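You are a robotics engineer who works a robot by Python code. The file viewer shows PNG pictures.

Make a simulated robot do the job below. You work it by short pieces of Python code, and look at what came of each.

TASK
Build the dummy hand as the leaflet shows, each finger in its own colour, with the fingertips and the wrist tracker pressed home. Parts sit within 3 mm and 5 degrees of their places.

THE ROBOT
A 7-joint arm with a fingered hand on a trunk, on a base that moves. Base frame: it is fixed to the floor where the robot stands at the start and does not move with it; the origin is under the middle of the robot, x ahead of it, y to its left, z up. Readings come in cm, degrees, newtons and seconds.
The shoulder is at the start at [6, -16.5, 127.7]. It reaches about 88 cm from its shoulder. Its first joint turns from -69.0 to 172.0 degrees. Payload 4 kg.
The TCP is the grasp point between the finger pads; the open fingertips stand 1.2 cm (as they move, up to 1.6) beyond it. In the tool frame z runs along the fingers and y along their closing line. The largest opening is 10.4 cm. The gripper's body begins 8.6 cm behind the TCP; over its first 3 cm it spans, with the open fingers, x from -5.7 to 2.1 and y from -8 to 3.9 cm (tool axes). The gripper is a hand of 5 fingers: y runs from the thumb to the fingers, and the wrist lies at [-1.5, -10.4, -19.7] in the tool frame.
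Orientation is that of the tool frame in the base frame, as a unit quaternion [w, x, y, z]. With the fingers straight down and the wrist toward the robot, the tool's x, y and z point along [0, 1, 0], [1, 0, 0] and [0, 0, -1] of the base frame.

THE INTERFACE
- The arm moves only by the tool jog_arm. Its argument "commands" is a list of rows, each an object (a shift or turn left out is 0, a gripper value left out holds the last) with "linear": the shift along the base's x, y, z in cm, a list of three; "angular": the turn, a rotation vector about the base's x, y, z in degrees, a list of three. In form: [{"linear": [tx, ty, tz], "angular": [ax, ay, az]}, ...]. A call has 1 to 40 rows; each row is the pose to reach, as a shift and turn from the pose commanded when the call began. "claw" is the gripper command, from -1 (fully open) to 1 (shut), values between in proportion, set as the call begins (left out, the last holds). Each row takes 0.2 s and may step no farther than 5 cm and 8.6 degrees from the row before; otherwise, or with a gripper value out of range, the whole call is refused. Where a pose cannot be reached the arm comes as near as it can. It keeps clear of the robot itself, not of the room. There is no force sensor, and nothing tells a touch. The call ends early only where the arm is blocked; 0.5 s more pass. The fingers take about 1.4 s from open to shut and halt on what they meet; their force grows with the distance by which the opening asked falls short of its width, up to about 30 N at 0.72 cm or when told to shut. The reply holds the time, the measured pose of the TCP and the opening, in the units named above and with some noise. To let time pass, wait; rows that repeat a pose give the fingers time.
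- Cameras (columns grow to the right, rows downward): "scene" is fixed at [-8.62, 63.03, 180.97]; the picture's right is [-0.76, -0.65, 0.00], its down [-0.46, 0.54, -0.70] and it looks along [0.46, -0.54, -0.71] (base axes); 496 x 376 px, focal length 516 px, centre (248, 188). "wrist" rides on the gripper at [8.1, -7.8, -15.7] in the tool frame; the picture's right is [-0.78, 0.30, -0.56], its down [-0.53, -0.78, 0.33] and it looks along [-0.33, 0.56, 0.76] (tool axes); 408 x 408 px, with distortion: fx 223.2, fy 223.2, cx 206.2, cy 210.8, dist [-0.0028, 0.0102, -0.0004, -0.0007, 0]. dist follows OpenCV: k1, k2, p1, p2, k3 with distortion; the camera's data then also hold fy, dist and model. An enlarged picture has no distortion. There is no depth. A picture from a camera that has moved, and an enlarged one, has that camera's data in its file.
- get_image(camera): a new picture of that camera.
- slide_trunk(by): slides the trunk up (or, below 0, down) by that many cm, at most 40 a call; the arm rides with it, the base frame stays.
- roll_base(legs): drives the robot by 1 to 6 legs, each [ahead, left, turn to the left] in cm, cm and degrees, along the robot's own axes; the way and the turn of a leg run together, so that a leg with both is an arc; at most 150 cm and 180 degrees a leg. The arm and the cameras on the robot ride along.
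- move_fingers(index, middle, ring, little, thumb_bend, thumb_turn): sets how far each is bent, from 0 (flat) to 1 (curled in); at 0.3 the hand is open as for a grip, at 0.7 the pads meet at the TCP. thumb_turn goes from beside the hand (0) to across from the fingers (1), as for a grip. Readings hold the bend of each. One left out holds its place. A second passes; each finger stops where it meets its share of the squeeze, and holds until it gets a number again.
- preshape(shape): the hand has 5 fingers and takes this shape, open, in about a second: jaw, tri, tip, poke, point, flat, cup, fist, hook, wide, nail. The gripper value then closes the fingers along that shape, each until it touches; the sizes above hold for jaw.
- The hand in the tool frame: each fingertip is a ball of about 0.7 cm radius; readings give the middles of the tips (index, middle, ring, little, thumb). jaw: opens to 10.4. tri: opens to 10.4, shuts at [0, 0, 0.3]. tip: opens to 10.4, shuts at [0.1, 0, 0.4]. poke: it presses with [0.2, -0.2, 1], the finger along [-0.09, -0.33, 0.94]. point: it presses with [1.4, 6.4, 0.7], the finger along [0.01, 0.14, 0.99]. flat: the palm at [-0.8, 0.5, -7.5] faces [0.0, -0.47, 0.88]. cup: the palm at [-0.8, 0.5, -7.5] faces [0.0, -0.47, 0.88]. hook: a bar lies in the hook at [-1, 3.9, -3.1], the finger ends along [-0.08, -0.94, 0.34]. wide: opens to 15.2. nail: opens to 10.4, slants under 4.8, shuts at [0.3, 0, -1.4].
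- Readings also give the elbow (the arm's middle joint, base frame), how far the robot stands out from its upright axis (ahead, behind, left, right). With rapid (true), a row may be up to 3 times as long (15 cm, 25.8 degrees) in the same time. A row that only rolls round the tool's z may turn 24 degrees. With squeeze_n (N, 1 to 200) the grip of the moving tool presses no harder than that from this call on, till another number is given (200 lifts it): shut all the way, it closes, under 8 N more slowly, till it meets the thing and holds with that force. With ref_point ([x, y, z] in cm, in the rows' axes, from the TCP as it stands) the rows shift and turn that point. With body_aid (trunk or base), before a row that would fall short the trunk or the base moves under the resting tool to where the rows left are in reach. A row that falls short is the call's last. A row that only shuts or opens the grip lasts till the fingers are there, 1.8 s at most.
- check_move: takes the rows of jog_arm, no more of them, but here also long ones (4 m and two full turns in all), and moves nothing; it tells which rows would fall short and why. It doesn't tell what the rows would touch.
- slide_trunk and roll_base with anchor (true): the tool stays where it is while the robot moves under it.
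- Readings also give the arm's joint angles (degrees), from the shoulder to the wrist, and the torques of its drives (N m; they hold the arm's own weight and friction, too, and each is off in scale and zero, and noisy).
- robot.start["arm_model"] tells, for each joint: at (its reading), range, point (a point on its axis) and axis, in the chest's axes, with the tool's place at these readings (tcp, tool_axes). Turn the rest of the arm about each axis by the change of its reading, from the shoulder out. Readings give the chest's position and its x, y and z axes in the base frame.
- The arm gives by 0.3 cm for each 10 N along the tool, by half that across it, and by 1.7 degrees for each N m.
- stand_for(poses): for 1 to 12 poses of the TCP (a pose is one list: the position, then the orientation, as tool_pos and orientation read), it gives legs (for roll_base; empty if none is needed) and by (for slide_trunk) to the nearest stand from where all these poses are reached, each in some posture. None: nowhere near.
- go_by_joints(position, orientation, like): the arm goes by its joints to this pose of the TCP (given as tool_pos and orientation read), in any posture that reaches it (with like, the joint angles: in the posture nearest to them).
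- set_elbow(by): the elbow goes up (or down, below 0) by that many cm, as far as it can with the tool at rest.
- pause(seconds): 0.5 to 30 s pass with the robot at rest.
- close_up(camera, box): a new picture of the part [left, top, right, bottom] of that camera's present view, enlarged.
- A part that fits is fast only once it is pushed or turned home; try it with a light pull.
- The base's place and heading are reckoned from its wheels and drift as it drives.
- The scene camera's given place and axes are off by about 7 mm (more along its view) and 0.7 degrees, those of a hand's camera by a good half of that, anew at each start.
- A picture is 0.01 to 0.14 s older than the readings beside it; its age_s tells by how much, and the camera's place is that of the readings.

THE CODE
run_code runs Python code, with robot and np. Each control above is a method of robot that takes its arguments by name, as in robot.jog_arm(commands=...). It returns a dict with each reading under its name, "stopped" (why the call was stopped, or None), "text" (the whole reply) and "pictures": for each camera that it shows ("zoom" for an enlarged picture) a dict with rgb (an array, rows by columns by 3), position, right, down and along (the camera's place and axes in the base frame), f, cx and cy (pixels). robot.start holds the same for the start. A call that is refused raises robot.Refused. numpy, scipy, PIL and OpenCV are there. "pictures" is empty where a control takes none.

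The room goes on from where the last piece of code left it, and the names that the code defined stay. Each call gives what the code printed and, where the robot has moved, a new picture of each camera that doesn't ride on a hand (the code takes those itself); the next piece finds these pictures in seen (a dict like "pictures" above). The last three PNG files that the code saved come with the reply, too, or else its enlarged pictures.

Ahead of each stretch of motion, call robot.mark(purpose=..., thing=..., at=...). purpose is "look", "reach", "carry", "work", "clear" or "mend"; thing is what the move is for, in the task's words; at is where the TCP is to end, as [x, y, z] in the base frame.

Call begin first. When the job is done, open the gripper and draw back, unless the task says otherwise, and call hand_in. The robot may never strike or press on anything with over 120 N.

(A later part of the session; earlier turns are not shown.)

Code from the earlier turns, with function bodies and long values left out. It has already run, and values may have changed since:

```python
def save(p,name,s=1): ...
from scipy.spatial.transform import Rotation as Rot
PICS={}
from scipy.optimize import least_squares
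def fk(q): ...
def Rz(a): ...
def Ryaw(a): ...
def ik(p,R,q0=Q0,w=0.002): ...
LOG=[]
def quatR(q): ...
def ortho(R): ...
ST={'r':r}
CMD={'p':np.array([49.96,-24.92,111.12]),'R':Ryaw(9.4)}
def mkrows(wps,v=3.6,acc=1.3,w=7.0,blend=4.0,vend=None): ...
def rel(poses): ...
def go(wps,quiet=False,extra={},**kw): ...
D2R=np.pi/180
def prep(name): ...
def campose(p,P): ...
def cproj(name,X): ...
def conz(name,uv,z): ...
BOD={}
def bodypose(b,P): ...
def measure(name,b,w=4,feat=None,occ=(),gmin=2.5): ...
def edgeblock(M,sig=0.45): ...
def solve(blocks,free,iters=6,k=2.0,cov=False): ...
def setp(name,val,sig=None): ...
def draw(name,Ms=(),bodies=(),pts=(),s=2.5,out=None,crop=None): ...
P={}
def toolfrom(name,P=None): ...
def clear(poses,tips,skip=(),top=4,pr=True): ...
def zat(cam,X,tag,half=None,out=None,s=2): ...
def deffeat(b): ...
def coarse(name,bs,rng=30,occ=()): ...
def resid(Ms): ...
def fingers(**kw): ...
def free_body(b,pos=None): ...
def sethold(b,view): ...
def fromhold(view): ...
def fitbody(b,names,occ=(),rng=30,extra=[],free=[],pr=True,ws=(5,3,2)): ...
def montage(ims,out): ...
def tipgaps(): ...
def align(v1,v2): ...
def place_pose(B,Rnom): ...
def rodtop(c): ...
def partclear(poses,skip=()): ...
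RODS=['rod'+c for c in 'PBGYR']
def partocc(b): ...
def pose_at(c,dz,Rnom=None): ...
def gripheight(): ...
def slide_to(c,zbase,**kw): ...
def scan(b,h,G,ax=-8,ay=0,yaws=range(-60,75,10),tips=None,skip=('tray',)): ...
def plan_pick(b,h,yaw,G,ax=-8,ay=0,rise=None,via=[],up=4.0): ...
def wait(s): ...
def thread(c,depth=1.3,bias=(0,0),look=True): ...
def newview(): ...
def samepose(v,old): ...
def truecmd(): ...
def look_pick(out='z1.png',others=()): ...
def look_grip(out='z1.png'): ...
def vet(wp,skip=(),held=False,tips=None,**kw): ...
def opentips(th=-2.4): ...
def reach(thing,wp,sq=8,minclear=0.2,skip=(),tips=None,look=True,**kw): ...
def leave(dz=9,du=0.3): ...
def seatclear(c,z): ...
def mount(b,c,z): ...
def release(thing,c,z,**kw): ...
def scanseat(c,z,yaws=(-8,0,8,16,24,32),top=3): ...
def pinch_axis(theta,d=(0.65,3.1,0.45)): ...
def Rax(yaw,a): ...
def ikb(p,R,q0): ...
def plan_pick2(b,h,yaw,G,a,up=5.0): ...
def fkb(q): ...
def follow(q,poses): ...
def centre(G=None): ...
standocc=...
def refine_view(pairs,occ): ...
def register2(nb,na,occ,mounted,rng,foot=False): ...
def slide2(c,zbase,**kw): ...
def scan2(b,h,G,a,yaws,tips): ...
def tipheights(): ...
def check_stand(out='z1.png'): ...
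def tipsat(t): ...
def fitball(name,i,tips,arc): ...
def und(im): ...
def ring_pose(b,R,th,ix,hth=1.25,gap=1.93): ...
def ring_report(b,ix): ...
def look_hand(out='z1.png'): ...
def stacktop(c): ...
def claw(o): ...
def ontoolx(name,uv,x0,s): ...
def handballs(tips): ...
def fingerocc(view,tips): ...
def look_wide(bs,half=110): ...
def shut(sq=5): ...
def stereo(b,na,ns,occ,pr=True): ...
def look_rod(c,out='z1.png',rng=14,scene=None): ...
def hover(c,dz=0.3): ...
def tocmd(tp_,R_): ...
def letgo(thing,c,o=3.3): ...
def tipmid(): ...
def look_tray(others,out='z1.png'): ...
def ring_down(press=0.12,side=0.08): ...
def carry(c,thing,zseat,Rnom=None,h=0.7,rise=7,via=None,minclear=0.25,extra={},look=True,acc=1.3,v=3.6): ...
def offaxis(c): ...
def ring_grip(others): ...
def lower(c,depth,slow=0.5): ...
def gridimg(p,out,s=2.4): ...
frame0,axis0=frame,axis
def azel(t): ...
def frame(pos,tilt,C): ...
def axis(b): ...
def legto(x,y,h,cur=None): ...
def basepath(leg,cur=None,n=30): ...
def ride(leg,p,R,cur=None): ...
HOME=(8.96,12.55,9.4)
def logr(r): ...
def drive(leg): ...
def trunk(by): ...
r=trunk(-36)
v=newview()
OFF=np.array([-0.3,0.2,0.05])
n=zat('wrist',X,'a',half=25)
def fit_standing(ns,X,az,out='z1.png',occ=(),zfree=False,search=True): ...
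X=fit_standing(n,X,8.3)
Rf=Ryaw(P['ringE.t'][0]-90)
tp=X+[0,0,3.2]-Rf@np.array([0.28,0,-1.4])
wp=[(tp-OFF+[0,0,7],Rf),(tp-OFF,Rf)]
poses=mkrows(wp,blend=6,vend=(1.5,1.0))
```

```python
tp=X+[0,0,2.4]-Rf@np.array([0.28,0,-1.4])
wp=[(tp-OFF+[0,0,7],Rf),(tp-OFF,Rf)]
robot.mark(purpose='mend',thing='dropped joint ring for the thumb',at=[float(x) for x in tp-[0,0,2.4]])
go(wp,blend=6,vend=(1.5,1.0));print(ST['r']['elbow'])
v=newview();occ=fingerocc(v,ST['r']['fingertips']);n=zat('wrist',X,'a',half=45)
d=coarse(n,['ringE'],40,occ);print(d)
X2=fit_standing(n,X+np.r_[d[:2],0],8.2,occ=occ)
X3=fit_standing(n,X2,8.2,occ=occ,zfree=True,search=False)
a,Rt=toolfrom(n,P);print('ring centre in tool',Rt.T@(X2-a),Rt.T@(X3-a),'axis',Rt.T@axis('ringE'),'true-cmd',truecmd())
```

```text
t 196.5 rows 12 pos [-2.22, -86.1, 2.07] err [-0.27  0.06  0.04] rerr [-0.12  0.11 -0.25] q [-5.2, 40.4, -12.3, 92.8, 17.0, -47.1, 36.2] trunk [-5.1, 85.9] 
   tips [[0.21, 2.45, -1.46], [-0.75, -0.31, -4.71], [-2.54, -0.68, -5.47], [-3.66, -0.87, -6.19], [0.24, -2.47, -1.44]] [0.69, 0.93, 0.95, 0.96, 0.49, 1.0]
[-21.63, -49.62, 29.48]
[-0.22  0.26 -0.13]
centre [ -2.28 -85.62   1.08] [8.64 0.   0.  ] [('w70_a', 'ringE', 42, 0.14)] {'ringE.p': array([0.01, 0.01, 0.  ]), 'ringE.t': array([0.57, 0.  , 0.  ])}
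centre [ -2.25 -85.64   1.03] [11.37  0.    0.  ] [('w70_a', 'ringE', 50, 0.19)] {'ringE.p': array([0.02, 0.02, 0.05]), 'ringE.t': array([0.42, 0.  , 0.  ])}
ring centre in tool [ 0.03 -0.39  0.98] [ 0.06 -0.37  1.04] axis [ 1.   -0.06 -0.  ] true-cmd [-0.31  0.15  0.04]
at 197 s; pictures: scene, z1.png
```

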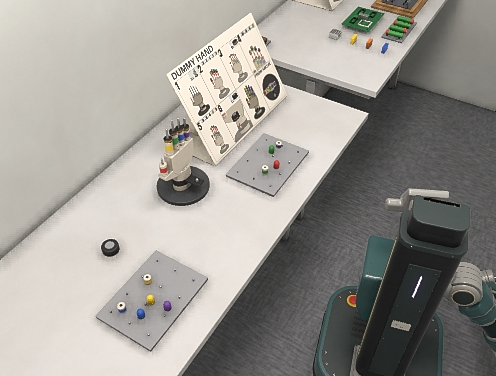

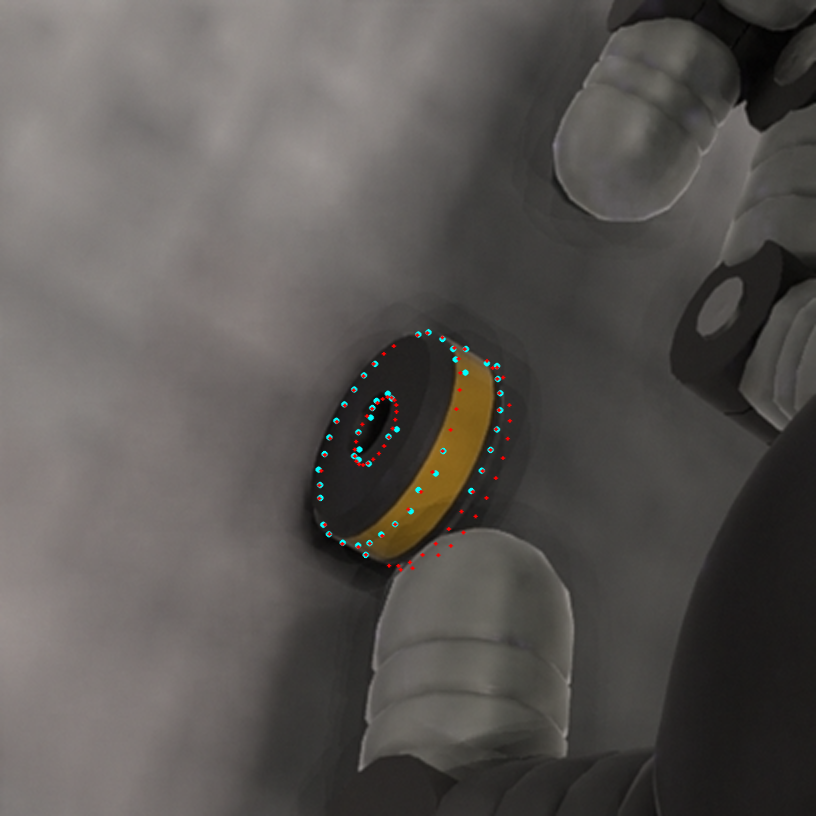

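```python
def yellowpic(n):
    p=dict(PICS[n]);im=p['rgb'].astype(float);y=np.clip(((im[...,0]+im[...,1])/2-im[...,2]-8)*5,0,200)
    p['rgb']=np.dstack([y,y,y]).astype('uint8');p.pop('img',None);PICS[n+'y']=p;return n+'y'
def fit_ring(ns,X,t,tsig,psig,occ=(),out='z1.png',extra=[],search=True):
    ns=[ns] if isinstance(ns,str) else ns;ny=[yellowpic(n) for n in ns]
    setp('ringE.t',t,tsig);setp('ringE.p',X-0.45*axis('ringE'),psig)
    for w in ((14,8,4) if search else (4,)):
        Ms=[measure(n,'ringE',w=w,feat=('b0','b1'),gmin=1,occ=occ) for n in ny]
        sd=solve([edgeblock(M) for M in Ms]+extra,['ringE.p'],iters=3)
    for w in (4,3,2,2):
        Ms=[measure(n,'ringE',w=w,feat=('b0','b1'),gmin=1,occ=occ) for n in ny]+[measure(n,'ringE',w=w,feat=('sil','top','hole'),gmin=0.7,occ=occ) for n in ns]
        sd=solve([edgeblock(M) for M in Ms]+extra,['ringE.p','ringE.t'],iters=3)
    ctr=P['ringE.p']+0.45*axis('ringE');print('centre',ctr,P['ringE.t'],resid(Ms),sd)
    if out: draw(ns[-1],[M for M in Ms if M['name'].startswith(ns[-1])],s=2,out=out)
    return ctr
print(PICS[n].keys())
X2=fit_ring(n,X2,[8.2,0,0],[20,1e-3,1e-3],[50,50,1e-3],occ=occ)
X3=fit_ring(n,X2,[8.2,0,0],[20,1e-3,1e-3],[50,50,50],occ=occ,out='z2.png')
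a,Rt=toolfrom(n,P);print('ring centre in tool',Rt.T@(X2-a),Rt.T@(X3-a),'axis',Rt.T@axis('ringE'),'true-cmd',truecmd())
```

```text
dict_keys(['position', 'right', 'down', 'along', 'f', 'cx', 'cy', 'age_s', 'rgb', 'cam', 'tool_pos', 'ori', 'R0', 'C0', 'view', 'gx', 'gy', 'img'])
centre [ -2.14 -85.6    1.08] [ 7.77 -0.    0.  ] [('w70_ay', 'ringE', 22, 0.41), ('w70_a', 'ringE', 46, 0.19)] {'ringE.p': array([0., 0., 0.]), 'ringE.t': array([0.17, 0.  , 0.  ])}
centre [ -2.2  -85.66   0.95] [ 7.96 -0.    0.  ] [('w70_ay', 'ringE', 22, 0.35), ('w70_a', 'ringE', 46, 0.13)] {'ringE.p': array([0.01, 0.02, 0.03]), 'ringE.t': array([0.17, 0.  , 0.  ])}
ring centre in tool [ 0.17 -0.4   0.98] [ 0.11 -0.34  1.12] axis [ 1.  0. -0.] true-cmd [-0.31  0.15  0.04]
at 197 s; pictures: z1.png, z2.png
```

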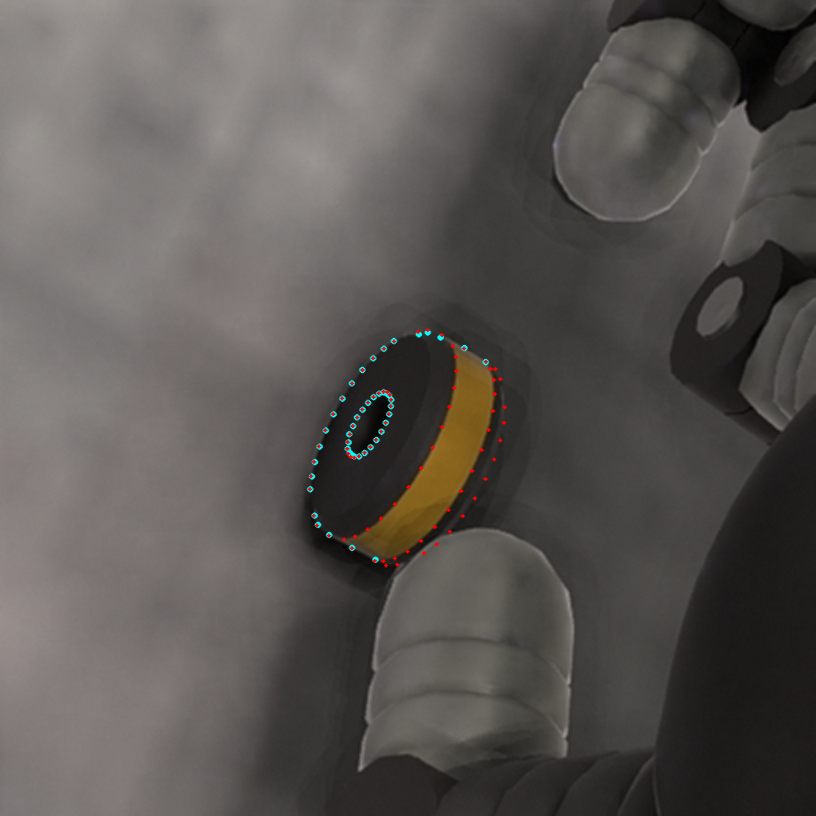

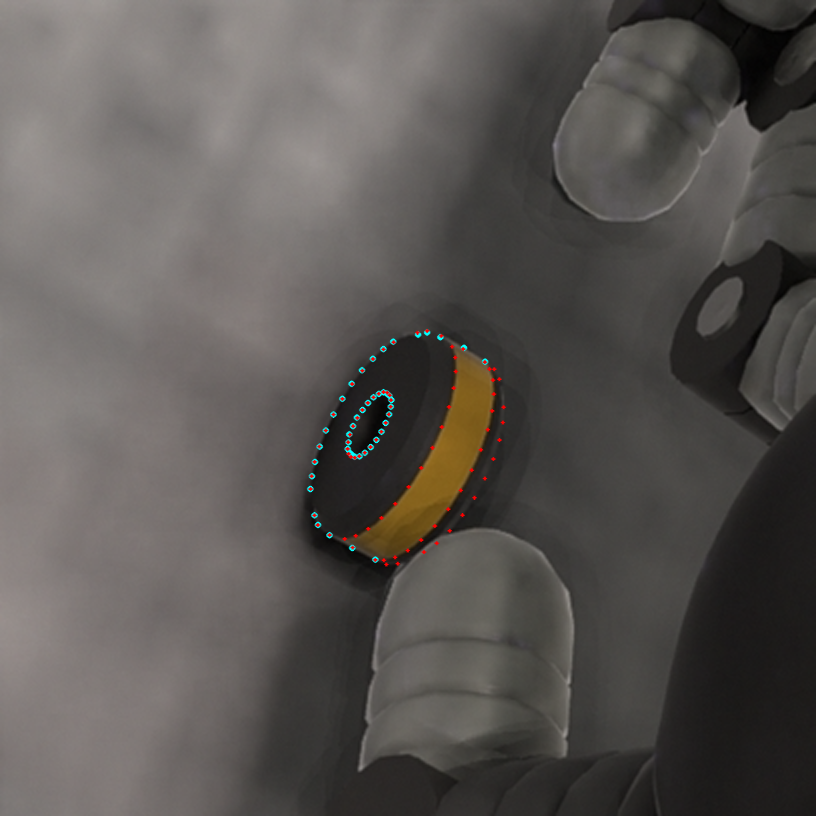

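```python
Xm=(X2+X3)/2
d=Xm-(a+Rt@np.array([0.245,0.0,-1.46]));print(d)
go([(CMD['p']+d*[1,1,0.3],None),(CMD['p']+d,None)],v=0.8,acc=0.5,blend=0.3,vend=(0.4,0.3))
v=newview();occ=fingerocc(v,ST['r']['fingertips']);n=zat('wrist',Xm,'a',half=45)
X2=fit_ring(n,Xm,[8.0,0,0],[20,1e-3,1e-3],[50,50,1e-3],occ=occ,out=None)
X3=fit_ring(n,X2,[8.0,0,0],[20,1e-3,1e-3],[50,50,50],occ=occ,out='z1.png')
a,Rt=toolfrom(n,P);print('ring centre in tool',Rt.T@(X2-a),Rt.T@(X3-a),'axis',Rt.T@axis('ringE'),'true-cmd',truecmd())
```

```text
[-0.16  0.34 -2.51]
t 198.2 rows 6 pos [-2.6, -85.79, -0.44] err [-0.49  0.03  0.04] rerr [-0.12  0.11 -0.25] q [-5.2, 38.5, -13.1, 88.8, 15.4, -43.5, 35.8] trunk [-5.1, 85.9] 
   tips [[0.21, 2.45, -1.46], [-0.75, -0.31, -4.71], [-2.54, -0.68, -5.47], [-3.66, -0.87, -6.19], [0.24, -2.47, -1.44]] [0.69, 0.93, 0.95, 0.96, 0.49, 1.0]
centre [ -2.12 -85.67   1.02] [ 8.17 -0.    0.  ] [('w71_ay', 'ringE', 28, 0.35), ('w71_a', 'ringE', 46, 0.25)] {'ringE.p': array([0., 0., 0.]), 'ringE.t': array([0.17, 0.  , 0.  ])}
centre [ -2.15 -85.72   0.94] [ 8.34 -0.    0.  ] [('w71_ay', 'ringE', 28, 0.29), ('w71_a', 'ringE', 46, 0.17)] {'ringE.p': array([0.01, 0.01, 0.02]), 'ringE.t': array([0.18, 0.  , 0.  ])}
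ring centre in tool [ 0.28  0.04 -1.46] [ 0.24  0.08 -1.38] axis [ 1. -0. -0.] true-cmd [-0.29  0.15  0.03]
at 198 s; pictures: scene, z1.png
```

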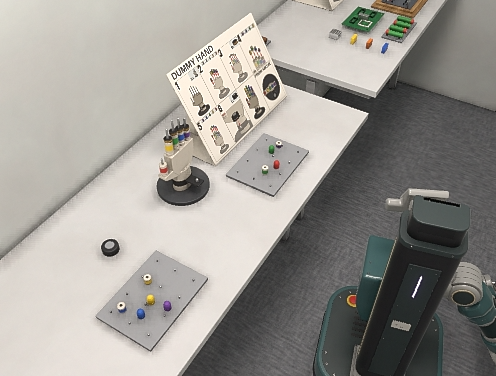

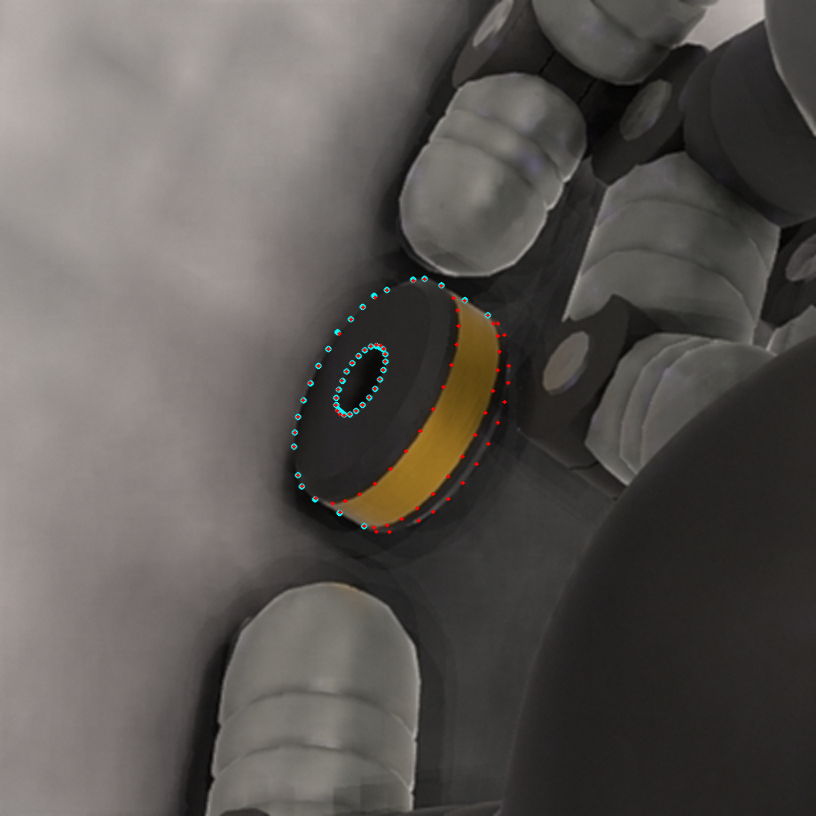

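```python
old=ST['view'];shut(5)
v=newview();samepose(v,old);occ=fingerocc(v,ST['r']['fingertips']);n=zat('wrist',Xm,'a',half=45)
X4=fit_ring(n,X3,[8.2,0,0],[20,20,1e-3],[50,50,50],occ=occ,out='z1.png')
a,Rt=toolfrom(n,P);print('ring centre in tool',Rt.T@(X4-a),'axis',Rt.T@axis('ringE'))
```

```text
t 199.7 open 1.53 [[0.3, 1.42, -1.3], [-0.79, -0.21, -5.03], [-2.37, -0.71, -5.88], [-3.64, -0.81, -6.49], [0.31, -1.71, -1.57]] None
centre [ -2.14 -85.52   1.03] [ 7.94 -0.37  0.  ] [('w72_ay', 'ringE', 19, 0.18), ('w72_a', 'ringE', 37, 0.12)] {'ringE.p': array([0.02, 0.03, 0.05]), 'ringE.t': array([0.25, 0.21, 0.  ])}
ring centre in tool [ 0.28 -0.11 -1.48] axis [1. 0. 0.]
at 200 s; pictures: scene, z1.png
```

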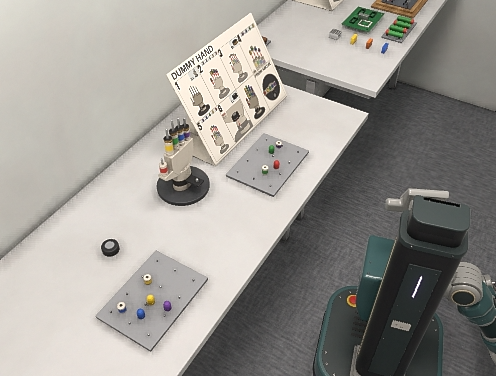

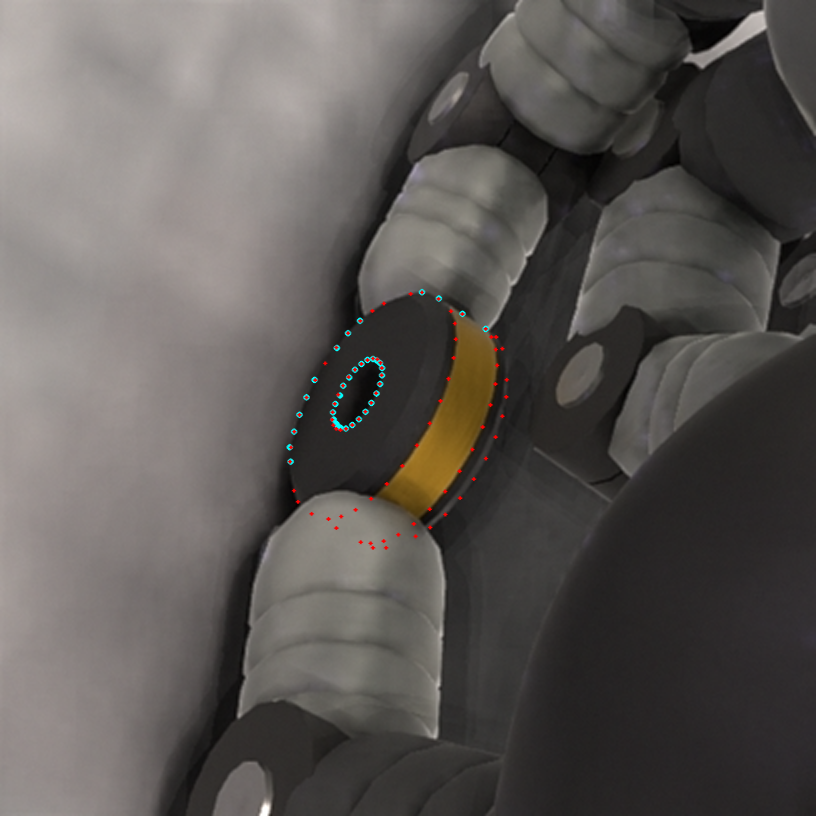

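```python
ax_=Rt.T@axis('ringE');c_=Rt.T@(X4-a)
# the face that looks to the camera goes down: model the ring from that face, symmetric about the band
BOD['ringE']['off']=False
ST['hold']=('ringE',c_+0.55*ax_,-ax_);print(ST['hold'])
cpH=np.array([9.3,12.12,127.61]);cRH=Rz(9.4)
zs=stacktop('R');print('seat',zs,rodtop('R'))
for yaw in (-10,0,10,20,30,40,50):
    Rn=Rax(yaw,np.array([-1.,0,0]));tp,Rp=place_pose(rodtop('R')+[0,0,0.6],Rn);ts,_=place_pose(np.r_[rodtop('R')[:2],zs],Rn)
    q,e=ik(cRH.T@(tp-cpH),cRH.T@Rp,np.array([15,13,-31,95,-53,-72,14.]))
    pts=fk(q)[2];W=(cRH@pts.T).T+cpH
    print(yaw,q.round(0),round(e,2),'elbow',W[3].round(0),'wrist',W[5].round(0),end=' ');clear([(tp,Rp),(ts,Rp)],ST['r']['fingertips'],skip=('ringE',),top=4)
```

```text
('ringE', array([ 0.83, -0.11, -1.48]), array([-1., -0., -0.]))
seat 90.48912182496049 [71.14  1.61 92.23]
-10 [ 34.  -5. -26.  50. -78. -96.   6.] 0.0 elbow [ 37.   4. 101.] wrist [64. 21. 95.] clear [('redL', (0.01, 'thumb')), ('dummy', (0.44, 'index')), ('rodR', (0.53, 'thumb')), ('knuckle', (1.21, 'index'))]
0 [ 28.  -1. -30.  63. -77. -89.   2.] 0.0 elbow [35.  1. 98.] wrist [61. 20. 95.] clear [('redL', (0.01, 'thumb')), ('rodR', (0.53, 'thumb')), ('dummy', (0.69, 'index')), ('knuckle', (1.48, 'index'))]
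10 [ 23.   4. -32.  73. -74. -82.  -0.] 0.0 elbow [33. -2. 97.] wrist [58. 18. 95.] clear [('redL', (-0.0, 'thumb')), ('rodR', (0.53, 'thumb')), ('dummy', (0.96, 'index')), ('knuckle', (1.73, 'index'))]
20 [ 19.  10. -34.  81. -71. -74.  -2.] 0.0 elbow [31. -5. 96.] wrist [55. 15. 95.] clear [('redL', (-0.01, 'thumb')), ('rodR', (0.53, 'thumb')), ('dummy', (0.75, 'thumb')), ('knuckle', (1.54, 'thumb'))]
30 [ 15.  16. -36.  88. -67. -66.  -2.] 0.0 elbow [29. -9. 96.] wrist [53. 12. 95.] clear [('redL', (-0.02, 'thumb')), ('dummy', (0.47, 'thumb')), ('rodR', (0.53, 'thumb')), ('knuckle', (1.27, 'thumb'))]
40 [ 13.  22. -37.  93. -64. -58.  -0.] 0.0 elbow [ 28. -13.  97.] wrist [51.  9. 95.] clear [('redL', (-0.02, 'thumb')), ('dummy', (0.14, 'thumb')), ('rodR', (0.53, 'thumb')), ('knuckle', (0.99, 'thumb'))]
50 [ 12.  30. -39.  97. -61. -50.   3.] 0.0 elbow [ 28. -17.  99.] wrist [51.  5. 95.] clear [('dummy', (-0.21, 'thumb')), ('redL', (-0.02, 'thumb')), ('rodR', (0.53, 'thumb')), ('knuckle', (0.72, 'thumb'))]
at 200 s; pictures: none, as the robot has not moved
```

```python
x0,y0,h0=ST['r']['robot x, y, heading'];c0=CMD['p'].copy()
def leanR(yaw,th): return Rax(yaw,np.array([-np.sin(th*D2R),0,-np.cos(th*D2R)]))
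for (px,py,pz,th,yw) in ((46,-22,28,45,0),(46,-20,28,60,5),(46,-18,29,90,8)):
    pB=Rz(h0)@np.array([px,py,0])+[x0,y0,pz];RB=leanR(h0+yw,th)
    wp=[(c0+[0,0,4],None),(pB,RB)]
    poses=mkrows(wp,blend=2.5,acc=0.9)
    print(th,len(poses),robot.check_move(commands=rel(poses))['text'].split('fingertips')[0])
    q=np.array(ST['r']['joint angles']);cp_=np.array(ST['r']['chest position']);cR_=ortho(np.array(ST['r']['chest axes']).T)
    for p_,R_ in poses: q,e=ik(cR_.T@(p_-cp_),cR_.T@R_,q,w=0.3)
    print(q.round(0),e,fk(q)[2][3].round(0))
leg2=legto(*HOME);print(leg2)
print([np.round(b,0).tolist() for b in basepath(leg2)[::4]])
```

```text
45 13 every row is in reach

[  24.   32.  -41.  127.  -17. -114.   13.] 0.005894628020862107 [ 19. -33. -26.]
60 14 every row is in reach

[  24.   28.  -50.  123.  -34. -113.    3.] 0.004924662812871382 [ 19. -31. -28.]
90 18 every row is in reach

[  22.   24.  -61.  112.  -63. -110.  -11.] 0.0026800826057180563 [ 19. -28. -29.]
[-24.198498855425132, 38.59515633407443, 76.30000000000001]
[[11.0, -30.0, -67.0], [15.0, -24.0, -56.0], [17.0, -18.0, -46.0], [17.0, -12.0, -35.0], [17.0, -6.0, -25.0], [16.0, 0.0, -14.0], [13.0, 6.0, -4.0], [10.0, 11.0, 7.0]]
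at 200 s; pictures: scene
```

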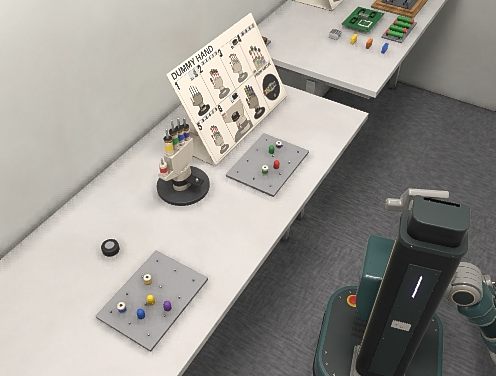

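```python
pB=Rz(h0)@np.array([47,-20,0])+[x0,y0,25];RB=leanR(h0+14,60)
wp=[(c0+[0,0,4],None),(pB,RB)]
poses=mkrows(wp,blend=2.5,acc=0.5,v=3.0,w=6)
t=robot.check_move(commands=rel(poses))['text'];print(len(poses),t);assert t.startswith('every')
path=ride(leg2,pB+[0,0,72],RB);print(path[-1][0]);L=clear(path,ST['r']['fingertips'],skip=('ringE',),top=4);assert L[0][1][0]>5
robot.mark(purpose='mend',thing='dropped joint ring for the thumb',at=[float(x) for x in pB])
go(wp,blend=2.5,acc=0.5,v=3.0,w=6);print(ST['r']['elbow'],ST['r']['opening'])
def look_ringE(out='z1.png'):
    v=newview();occ=fingerocc(v,ST['r']['fingertips']);a,Rt=toolfrom(v+'_full',P)
    b,p,ax=ST['hold'];ctr=a+Rt@(p+0.55*ax);n=zat('wrist',ctr,'a',half=40);w=Rt@(-ax)
    X4=fit_ring(n,ctr,[np.degrees(np.arctan2(w[1],w[0])),np.degrees(np.arcsin(w[2])),0],[40,20,1e-3],[50,50,50],occ=occ,out=out)
    ax_=Rt.T@axis('ringE');c_=Rt.T@(X4-a);print('centre in tool',c_,'axis',ax_.round(3),'tips mid',tipmid())
    return ('ringE',c_+0.55*ax_,-ax_)
h=look_ringE()
```

```text
18 every row is in reach
fingertips at the last pose, as now bent (base frame): [[13.0, -81.0, 25.4], [14.2, -77.9, 28.3], [13.8, -77.7, 30.1], [13.7, -77.6, 31.4], [11.3, -78.4, 25.5]]
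[58.6   0.49 97.  ]
clear [('ringC', (7.27, 'index')), ('ringD', (7.36, 'index')), ('greenL', (7.55, 'index')), ('yellowL', (7.69, 'index'))]
t 203.7 rows 18 pos [11.06, -80.67, 25.04] err [-0.4   0.05  0.04] rerr [-0.13 -0.31  0.06] q [17.1, 31.3, -47.9, 124.3, -33.2, -100.8, 3.7] trunk [-5.1, 85.9] 
   tips [[0.31, 1.38, -1.41], [-0.8, -0.26, -5.73], [-2.46, -0.53, -6.36], [-3.58, -0.58, -6.94], [0.12, -1.67, -1.55]] [0.73, 0.99, 1.0, 1.0, 0.5, 1.0]
[-12.52, -57.2, 27.65] 1.5
centre [ 12.11 -79.74  25.52] [ 37.97 -59.92   0.  ] [('w73_ay', 'ringE', 18, 0.27), ('w73_a', 'ringE', 36, 0.05)] {'ringE.p': array([0.02, 0.05, 0.  ]), 'ringE.t': array([0.42, 0.2 , 0.  ])}
centre in tool [ 0.24 -0.07 -1.37] axis [ 1.   -0.01  0.  ] tips mid [ 0.21 -0.15 -1.48]
at 204 s; pictures: scene, z1.png
```

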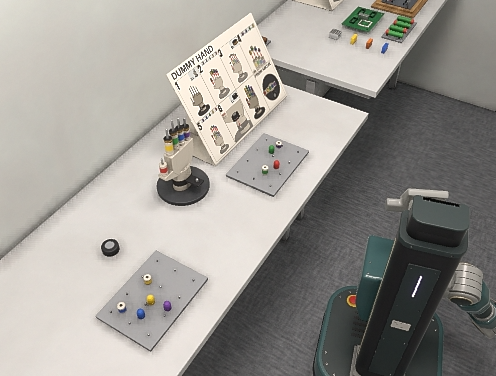

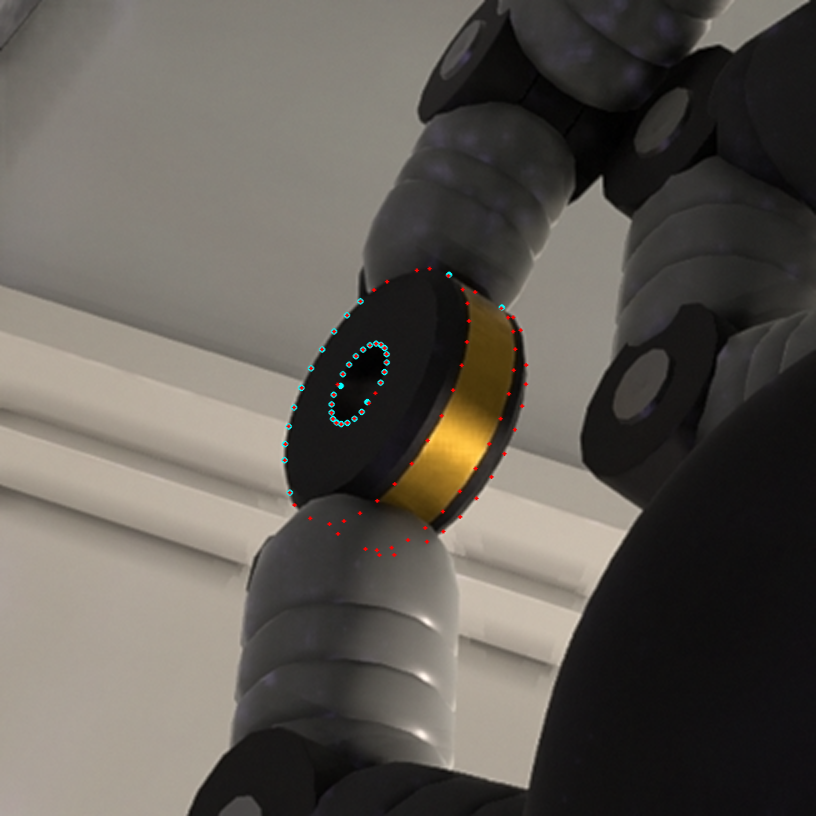

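```python
robot.mark(purpose='mend',thing='dropped joint ring for the thumb',at=[58.6,0.5,97.0])
r=trunk(36);assert r['stopped'] is None and r['opening']>1.3
r=trunk(36);assert r['stopped'] is None and r['opening']>1.3
print(r['stands out'])
drive(legto(*HOME))
h=look_ringE('z2.png');save(PICS[ST['view']+'_full'],'z1.png',2)
```

```text
t 208.7 None [11.17, -80.7, 60.95] read-cmd [-0.29  0.02 -0.05] elbow [-12.86, -57.43, 63.51] [-41.1, 49.9]
t 213.4 None [11.08, -80.8, 96.91] read-cmd [-0.38 -0.08 -0.09] elbow [-12.69, -57.5, 99.76] [-77.1, 13.9]
[51.9, 24.0, 24.0, 41.0]
time: 217.2
tool_pos: [59.39, 1.5, 96.96]
orientation: [0.419, 0.472, 0.727, -0.269]
opening: 1.44
shape: nail
bend: [0.73, 0.99, 1.0, 1.0, 0.5, 1.0]
fingertips: [[0.31, 1.38, -1.41], [-0.8, -0.26, -5.73], [-2.46, -0.53, -6.36], [-3.58, -0.58, -6.94], [0.19, -1.71, -1.4]]
joint angles: [17.8, 31.7, -48.5, 124.4, -32.7, -101.3, 4.2]
joint torques: [8.95, 2.41, 2.61, 5.96, -0.93, 0.18, -0.09]
elbow: [31.35, -16.39, 99.75]
trunk travel left (down, up): [-77.1, 13.9]
robot x, y, heading: [9.77, 13.25, 9.9]
stands out: [51.9, 24.0, 24.0, 41.1]
chest position: [9.66, 13.22, 127.44]
chest axes: [[0.9851, 0.1718, -0.0019], [-0.1718, 0.9851, 0.0026], [0.0023, -0.0022, 1.0]]
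cut short: leg 1
cmd [59.51  1.63 97.  ] read-cmd [-0.12 -0.13 -0.04] [ 0.33 -0.13  0.26]
centre [58.69  2.77 97.51] [115.   -59.49   0.  ] [('w74_ay', 'ringE', 20, 0.28), ('w74_a', 'ringE', 34, 0.07)] {'ringE.p': array([0.04, 0.03, 0.  ]), 'ringE.t': array([0.39, 0.21, 0.  ])}
centre in tool [ 0.21 -0.05 -1.27] axis [ 1.   -0.01 -0.  ] tips mid [ 0.25 -0.17 -1.4 ]
at 217 s; pictures: scene, z2.png, z1.png
```

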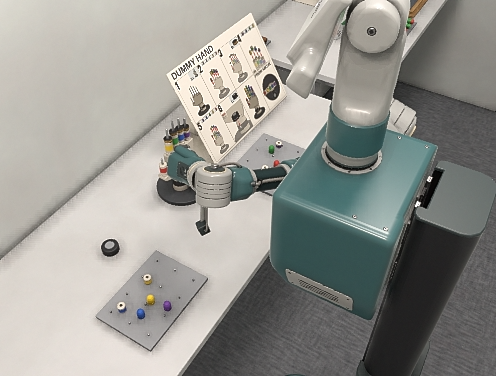

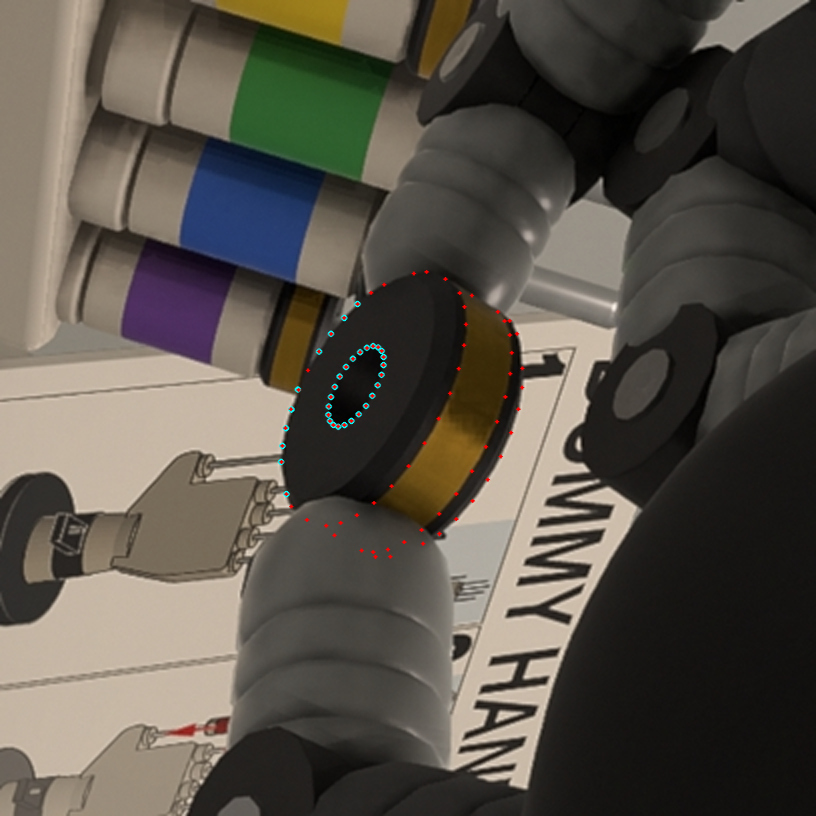

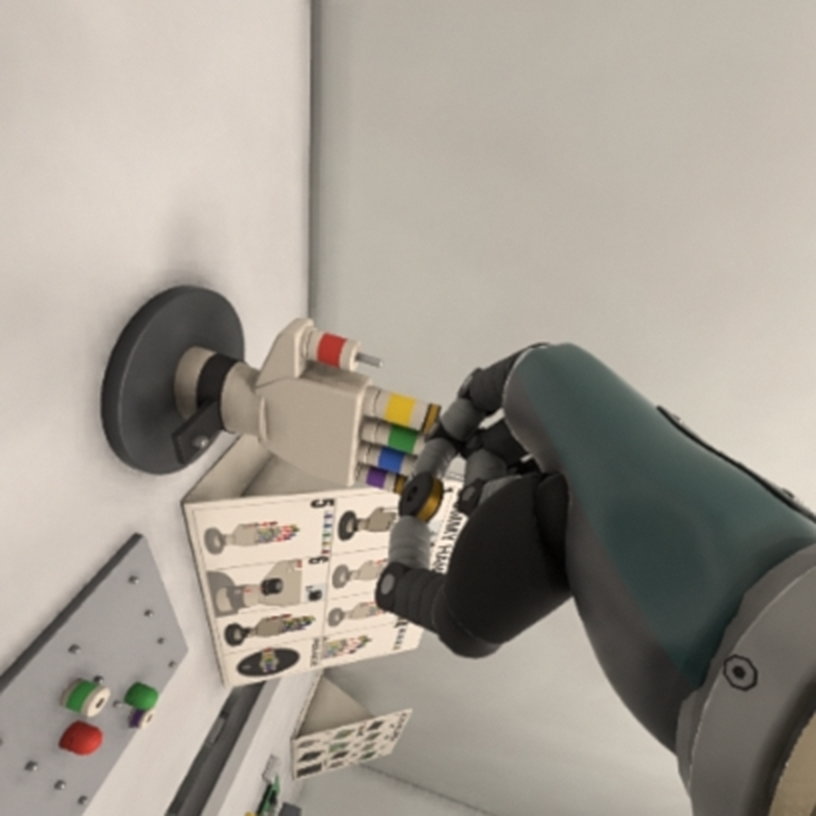

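```python
v=ST['view'];vn='v_'+v;n=v+'_full'
print(seen['scene']['position'],PICS['s_full']['position'])
pts={'rodRtop':(rodtop('R'),(382,362)),'greenS':(bodypose('greenS',P)[0]+[0,0,2.4],(97,703)),'redT':(bodypose('redT',P)[0]+[0,0,1.3],(81,738)),'greenT':(bodypose('greenT',P)[0]+[0,0,1.3],(142,697)),
'pin':(P['pt_pin'],(207,443))}
for k,(Xw,u) in pts.items(): print(k,cproj(n,Xw)[0]*2,u)
def f(x):
    P[vn]=np.r_[x[0],x[1],0,0,0,x[2]]
    return np.concatenate([cproj(n,Xw)[0]*2-u for Xw,u in pts.values()])
s=least_squares(f,[0,0,0.]);print(s.x,s.fun.round(1));f(s.x)
nf=zat('wrist',P['foot.p']+[0,1,10],'f',half=95);nt=zat('wrist',bodypose('greenS',P)[0]+[2,-5,1],'t',half=40)
mounted=[m for m in BOD if BOD[m].get('on')]
a1=draw(nf,bodies=RODS+mounted+['foot'],s=1.5);a2=draw(nt,bodies=['greenS','redT','greenT','purpleS'],s=1.5);montage([a1,a2],'z1.png')
```

```text
[ -8.62  63.03 180.97] [ -8.62  63.03 180.97]
rodRtop [380.47 368.8 ] (382, 362)
greenS [103.4  703.23] (97, 703)
redT [ 88.42 738.49] (81, 738)
greenT [145.39 697.76] (142, 697)
pin [204.64 446.23] (207, 443)
[-0.49 -0.56  1.04] [ 0.2  0.5  1.9 -0.6  2.   1.3 -0.8  2.2 -2.2 -2.6]
at 217 s; pictures: z1.png
```

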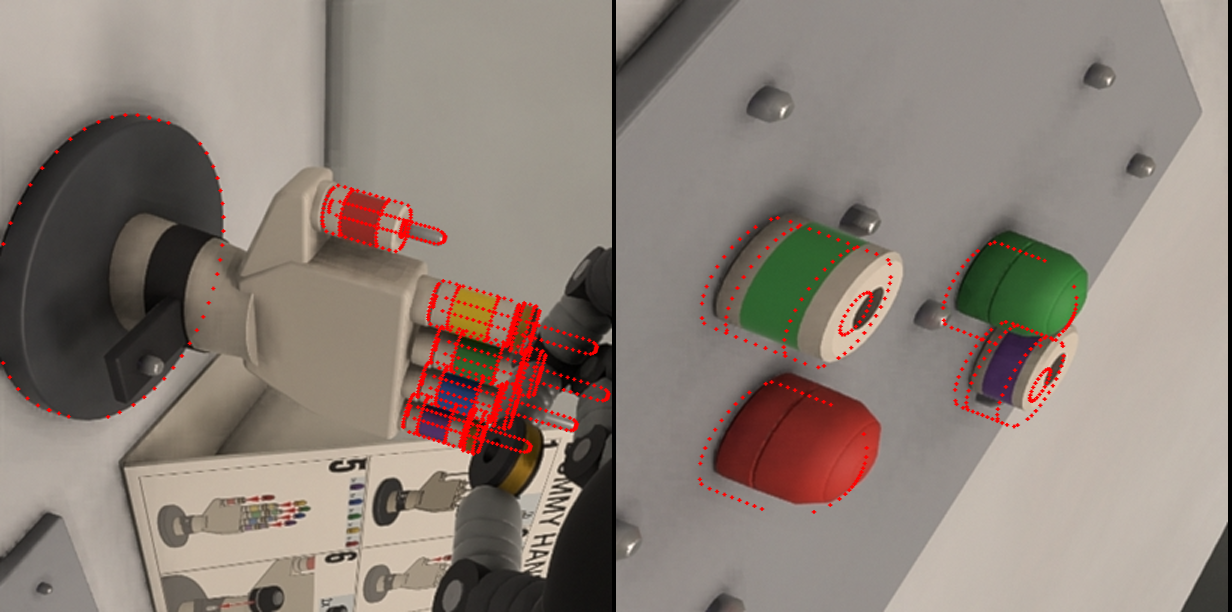

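```python
x0_=P[vn].copy();occ=fingerocc(v,ST['r']['fingertips'])
a,Rt=toolfrom(n,P);cE=a+Rt@np.array([0.28,-0.12,-1.42]);occ=occ+[(cE-0.01,cE+0.01,1.3)]
mo=[o for m in mounted for o in partocc(m)]
setp(vn,np.r_[0,0,0,0,0,0.],(3,3,0.15,0.2,0.2,3));P[vn]=x0_.copy()
nf2=zat('wrist',P['foot.p']+[0,2.5,16],'g',half=50)
for w in (12,8,5,3,2,2):
    Ms=[measure(nf,'foot',w=min(w,5),occ=occ+standocc)]+[measure(nf2,r_,w=min(w,5),occ=occ+mo) for r_ in ('rodR',)]
    Ms+=[measure(nf2,m,w=min(w,5),feat=('sil','b0','b1'),occ=occ+[o for m2 in mounted if BOD[m2]['on']!=BOD[m]['on'] for o in partocc(m2)]) for m in mounted]
    Ms+=[measure(nt,m,w=w,occ=[o for m2 in ['greenS','redT','greenT','purpleS'] if m2!=m for o in partocc(m2)]) for m in ['greenS','redT','greenT','purpleS']]
    Ms=[M for M in Ms if (M['wt']>0).sum()>5]
    sd=solve([edgeblock(M) for M in Ms],[vn],iters=4);print(w,P[vn])
print(sd,resid(Ms))
montage([draw(nf2,[M for M in Ms if M['name']==nf2],s=1.5),draw(nt,[M for M in Ms if M['name']==nt],s=1.5)],'z1.png')
a,Rt=toolfrom(n,P);print('true',a,'cmd',CMD['p'],'read',ST['r']['tool_pos'],Rot.from_matrix(Rt@CMD['R'].T).as_rotvec(degrees=True),Rot.from_matrix(Rt@quatR(ST['r']['orientation']).T).as_rotvec(degrees=True))
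```

```text
12 [-0.11 -0.26 -0.06 -0.06  0.01  0.31]
8 [-0.01 -0.14 -0.04 -0.03  0.05  0.03]
5 [-0.01 -0.13 -0.04 -0.03  0.05  0.02]
3 [-0.01 -0.13 -0.03 -0.02  0.06  0.02]
2 [-0.01 -0.13 -0.03 -0.02  0.06  0.02]
2 [-0.01 -0.13 -0.03 -0.02  0.06  0.02]
{'v_w74': array([0.01, 0.  , 0.01, 0.01, 0.02, 0.01])} [('w74_f', 'foot', 37, 0.19), ('w74_g', 'rodR', 19, 0.11), ('w74_g', 'greenL', 29, 0.38), ('w74_g', 'purpleL', 28, 0.11), ('w74_g', 'blueL', 30, 0.18), ('w74_g', 'yellowL', 48, 0.18), ('w74_g', 'ringD', 31, 0.28), ('w74_g', 'redL', 48, 0.24), ('w74_t', 'greenS', 102, 0.15), ('w74_t', 'redT', 45, 0.4), ('w74_t', 'greenT', 46, 0.25), ('w74_t', 'purpleS', 66, 0.15)]
true [59.3   1.27 97.01] cmd [59.51  1.63 97.  ] read [59.39, 1.5, 96.96] [ 0.34 -0.15  0.27] [ 0.01 -0.02  0.01]
at 217 s; pictures: z1.png
```

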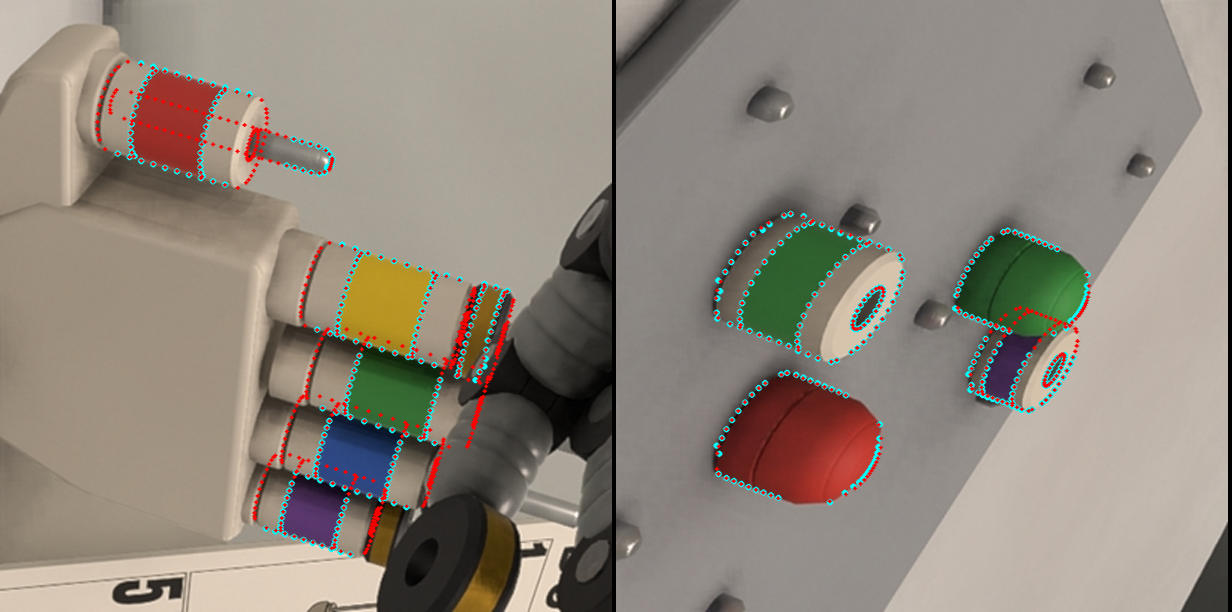

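```python
npin1=zat('wrist',P['pt_pin'],'pin',half=34,out='z1.png')
OFF=np.array([-0.2,-0.33,0.02])
c_=np.array([0.26,-0.12,-1.41]);ax_=np.array([1,-0.01,0.]);ax_/=np.linalg.norm(ax_)
ST['hold']=('ringE',c_+0.45*ax_,-ax_)
Rn=Rax(15,np.array([-1.,0,0]));ST['Rnom']=Rn
tp,Rp=place_pose(rodtop('R')+[0,0,0.8],Rn);print(tp)
wp=[(tp-OFF+[-2.5,2.5,1.5],Rp),(tp-OFF,Rp)]
kw=dict(blend=2.5,vend=(1.5,0.6),acc=0.7,v=2.5,w=6)
m,ok=vet(wp,skip=('ringE',),held=True,**kw)
print(robot.check_move(commands=rel(mkrows(wp,**kw)))['text'])
q=np.array(ST['r']['joint angles']);cp_=np.array(ST['r']['chest position']);cR_=ortho(np.array(ST['r']['chest axes']).T)
for p_,R_ in mkrows(wp,**kw): q,e=ik(cR_.T@(p_-cp_),cR_.T@R_,q,w=0.3)
print(q.round(0),e,(cR_@fk(q)[2].T).T+cp_)
```

```text
[71.62  0.28 93.74]
clear [('rodR', (1.03, 'index')), ('yellowL', (1.63, 'thumb')), ('dummy', (1.79, 'thumb')), ('knuckle', (1.9, 'thumb')), ('redL', (2.32, 'thumb'))]
part clear [('rodR', 0.37), ('yellowL', 1.17), ('knuckle', 1.52)]
12 every row is in reach
every row is in reach
fingertips at the last pose, as now bent (base frame): [[72.5, 2.4, 93.5], [69.7, 6.1, 94.5], [69.3, 6.7, 96.2], [69.1, 7.2, 97.3], [69.5, 1.6, 93.5]]
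[ 33.  21. -59.  79. -52. -94.   8.] 0.002095732872044945 [[ 17.06   5.37 127.44]
 [ 18.26  -1.52 127.45]
 [ 23.94  -4.19 119.4 ]
 [ 38.1   -8.63 100.68]
 [ 44.65  -1.02  97.84]
 [ 56.6   16.96  95.11]
 [ 60.94  13.57  95.15]]
at 217 s; pictures: scene, z1.png
```

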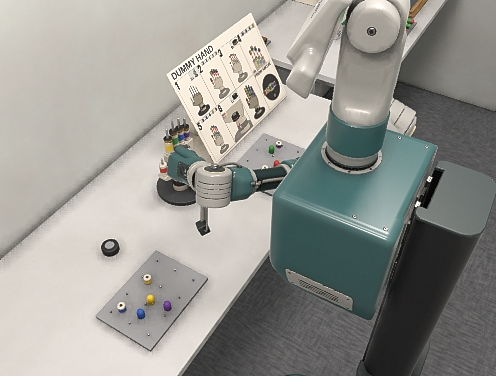

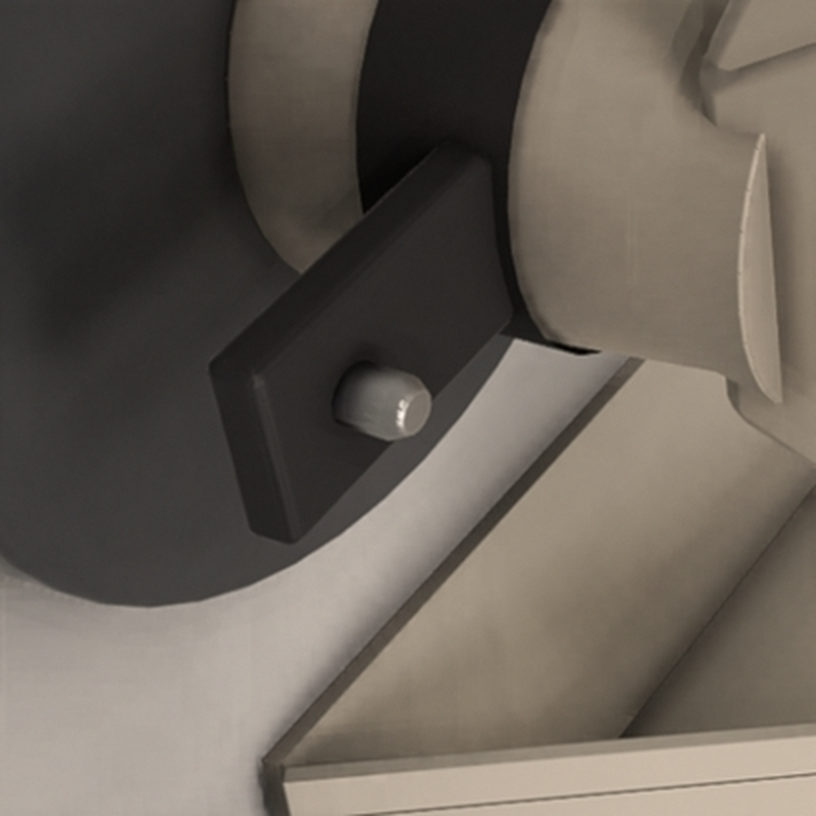

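```python
robot.mark(purpose='carry',thing='joint ring for the thumb',at=[float(x) for x in tp-[0,0,2.3]])
go(wp,**kw)
def look_rodE(out='z1.png'):
    v=newview();vn='v_'+v;t=np.array(ST['r']['fingertips']);occ=fingerocc(v,t);a,Rt=toolfrom(v+'_full',P)
    b,p,ax=ST['hold'];ctr=a+Rt@(p+0.45*ax);o2=occ+[(ctr-0.01,ctr+0.01,1.15)]
    na=zat('wrist',ctr-[0,0,0.8],'a',half=42);nf=zat('wrist',P['foot.p']+[0,2,9],'f',half=115)
    mounted=[m for m in BOD if BOD[m].get('on')];mo=[o for m in mounted for o in partocc(m)]
    for w in (8,5,3,2):
        Mr=[measure(na,'rodR',w=w,occ=o2+mo),measure(nf,'foot',w=min(w,4),occ=o2+mo+standocc)]
        Mr+=[measure(n_,m,w=w if n_==na else min(w,4),feat=('sil','b0','b1'),occ=o2+[o for m2 in mounted if BOD[m2]['on']!=BOD[m]['on'] for o in partocc(m2)]) for n_ in (na,nf) for m in mounted]
        Mr=[M for M in Mr if (M['wt']>0).sum()>5]
        sd=solve([edgeblock(M,0.35 if M['b'] in('rodR','foot') else 1.0) for M in Mr],[vn],iters=3)
    print(vn,P[vn],sd[vn][:3],resid(Mr))
    a,Rt=toolfrom(na,P);ctr=a+Rt@(p+0.45*ax);w_=Rt@(-ax);occ=fingerocc(v,t)+[(P['rodR.p'],rodtop('R'),0.33)]
    # model the ring with slopes from its lower face
    P0=fit_ring_up(na,ctr,w_,occ)
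    C=campose(prep(na),P)[1];ray_=(P0-C)/np.linalg.norm(P0-C)
    ymid=tipmid()[1];k=(ymid+0.03-(Rt.T@(P0-a))[1])/(Rt.T@ray_)[1];P1=P0+ray_*k
    axd=axis('ringE');print('centre in tool by size',Rt.T@(P0-a),'by tips',Rt.T@(P1-a),'axis',(Rt.T@axd).round(3))
    Pm=(P0+P1)/2;ST['hold']=('ringE',Rt.T@(Pm+0.45*axd-a),-Rt.T@axd)
    print('BASE-RODTOP by size',P0+0.45*axd-rodtop('R'),'by tips',P1+0.45*axd-rodtop('R'),'true-cmd',truecmd())
    montage([draw(na,[M for M in Mr if M['name']==na]+ST['Ms'],s=1.7),draw(nf,[M for M in Mr if M['name']==nf],s=1.3)],out)
def fit_ring_up(n,ctr,w_,occ):
    global frame,axis
    ny=yellowpic(n)
    setp('ringE.t',[w_[0]/D2R,w_[1]/D2R,0,0],[20,20,1e-3,1e-3]);setp('ringE.p',ctr-0.45*axis('ringE'),50)
    for w in (10,6,4):
        Ms=[measure(ny,'ringE',w=w,feat=('b0','b1'),gmin=1,occ=occ)];solve([edgeblock(M) for M in Ms],['ringE.p'],iters=1)
        P['ringE.p']=P['ringE.p']
    for w in (4,3,2,2):
        Ms=[measure(ny,'ringE',w=w,feat=('b0','b1'),gmin=1,occ=occ),measure(n,'ringE',w=w,feat=('sil','top','hole'),gmin=0.7,occ=occ)]
        sd=solve([edgeblock(M) for M in Ms],['ringE.p','ringE.t'],iters=3)
    print(resid(Ms),sd);ST['Ms']=Ms
    return P['ringE.p']+0.45*axis('ringE')
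def azel(t):
    if len(t)==4: 
        a=np.array([t[0]*D2R,t[1]*D2R,-1.]);return a/np.linalg.norm(a)
    az,el=t[0]*D2R,t[1]*D2R;return np.array([np.cos(el)*np.cos(az),np.cos(el)*np.sin(az),np.sin(el)])
def axis(b):
    t=P.get(b+'.t',(0,0));return azel(t) if len(t)>=3 else axis0(b)
look_rodE()
```

```text
t 220.8 rows 12 pos [71.36, 0.67, 93.64] err [-0.46  0.06 -0.08] rerr [0.43 0.11 0.58] q [32.1, 20.9, -59.2, 80.4, -51.6, -94.9, 7.7] trunk [-77.1, 13.9] 
   tips [[0.31, 1.38, -1.41], [-0.8, -0.26, -5.73], [-2.46, -0.53, -6.36], [-3.58, -0.58, -6.94], [0.19, -1.71, -1.4]] [0.73, 0.99, 1.0, 1.0, 0.5, 1.0]
v_w75 [-0.05 -0.25 -0.03 -0.16  0.18 -0.19] [0.02 0.01 0.01] [('w75_a', 'rodR', 16, 0.23), ('w75_f', 'foot', 7, 0.09), ('w75_a', 'greenL', 15, 0.08), ('w75_a', 'blueL', 11, 0.26), ('w75_a', 'yellowL', 24, 0.76), ('w75_a', 'redL', 25, 0.36), ('w75_f', 'greenL', 15, 0.22), ('w75_f', 'purpleL', 22, 0.11), ('w75_f', 'blueL', 22, 0.12), ('w75_f', 'yellowL', 24, 0.08), ('w75_f', 'ringA', 11, 0.51), ('w75_f', 'ringB', 15, 0.7), ('w75_f', 'redL', 48, 0.13)]
[('w75_ay', 'ringE', 20, 0.26), ('w75_a', 'ringE', 35, 0.06)] {'ringE.p': array([0.03, 0.04, 0.02]), 'ringE.t': array([0.2 , 0.22, 0.  , 0.  ])}
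centre in tool by size [ 0.21 -0.05 -1.27] by tips [ 0.3  -0.13 -1.43] axis [ 1.   -0.01 -0.  ]
BASE-RODTOP by size [-0.15 -0.    0.76] by tips [-0.27  0.13  0.67] true-cmd [-0.44 -0.22 -0.08]
at 221 s; pictures: scene, z1.png
```

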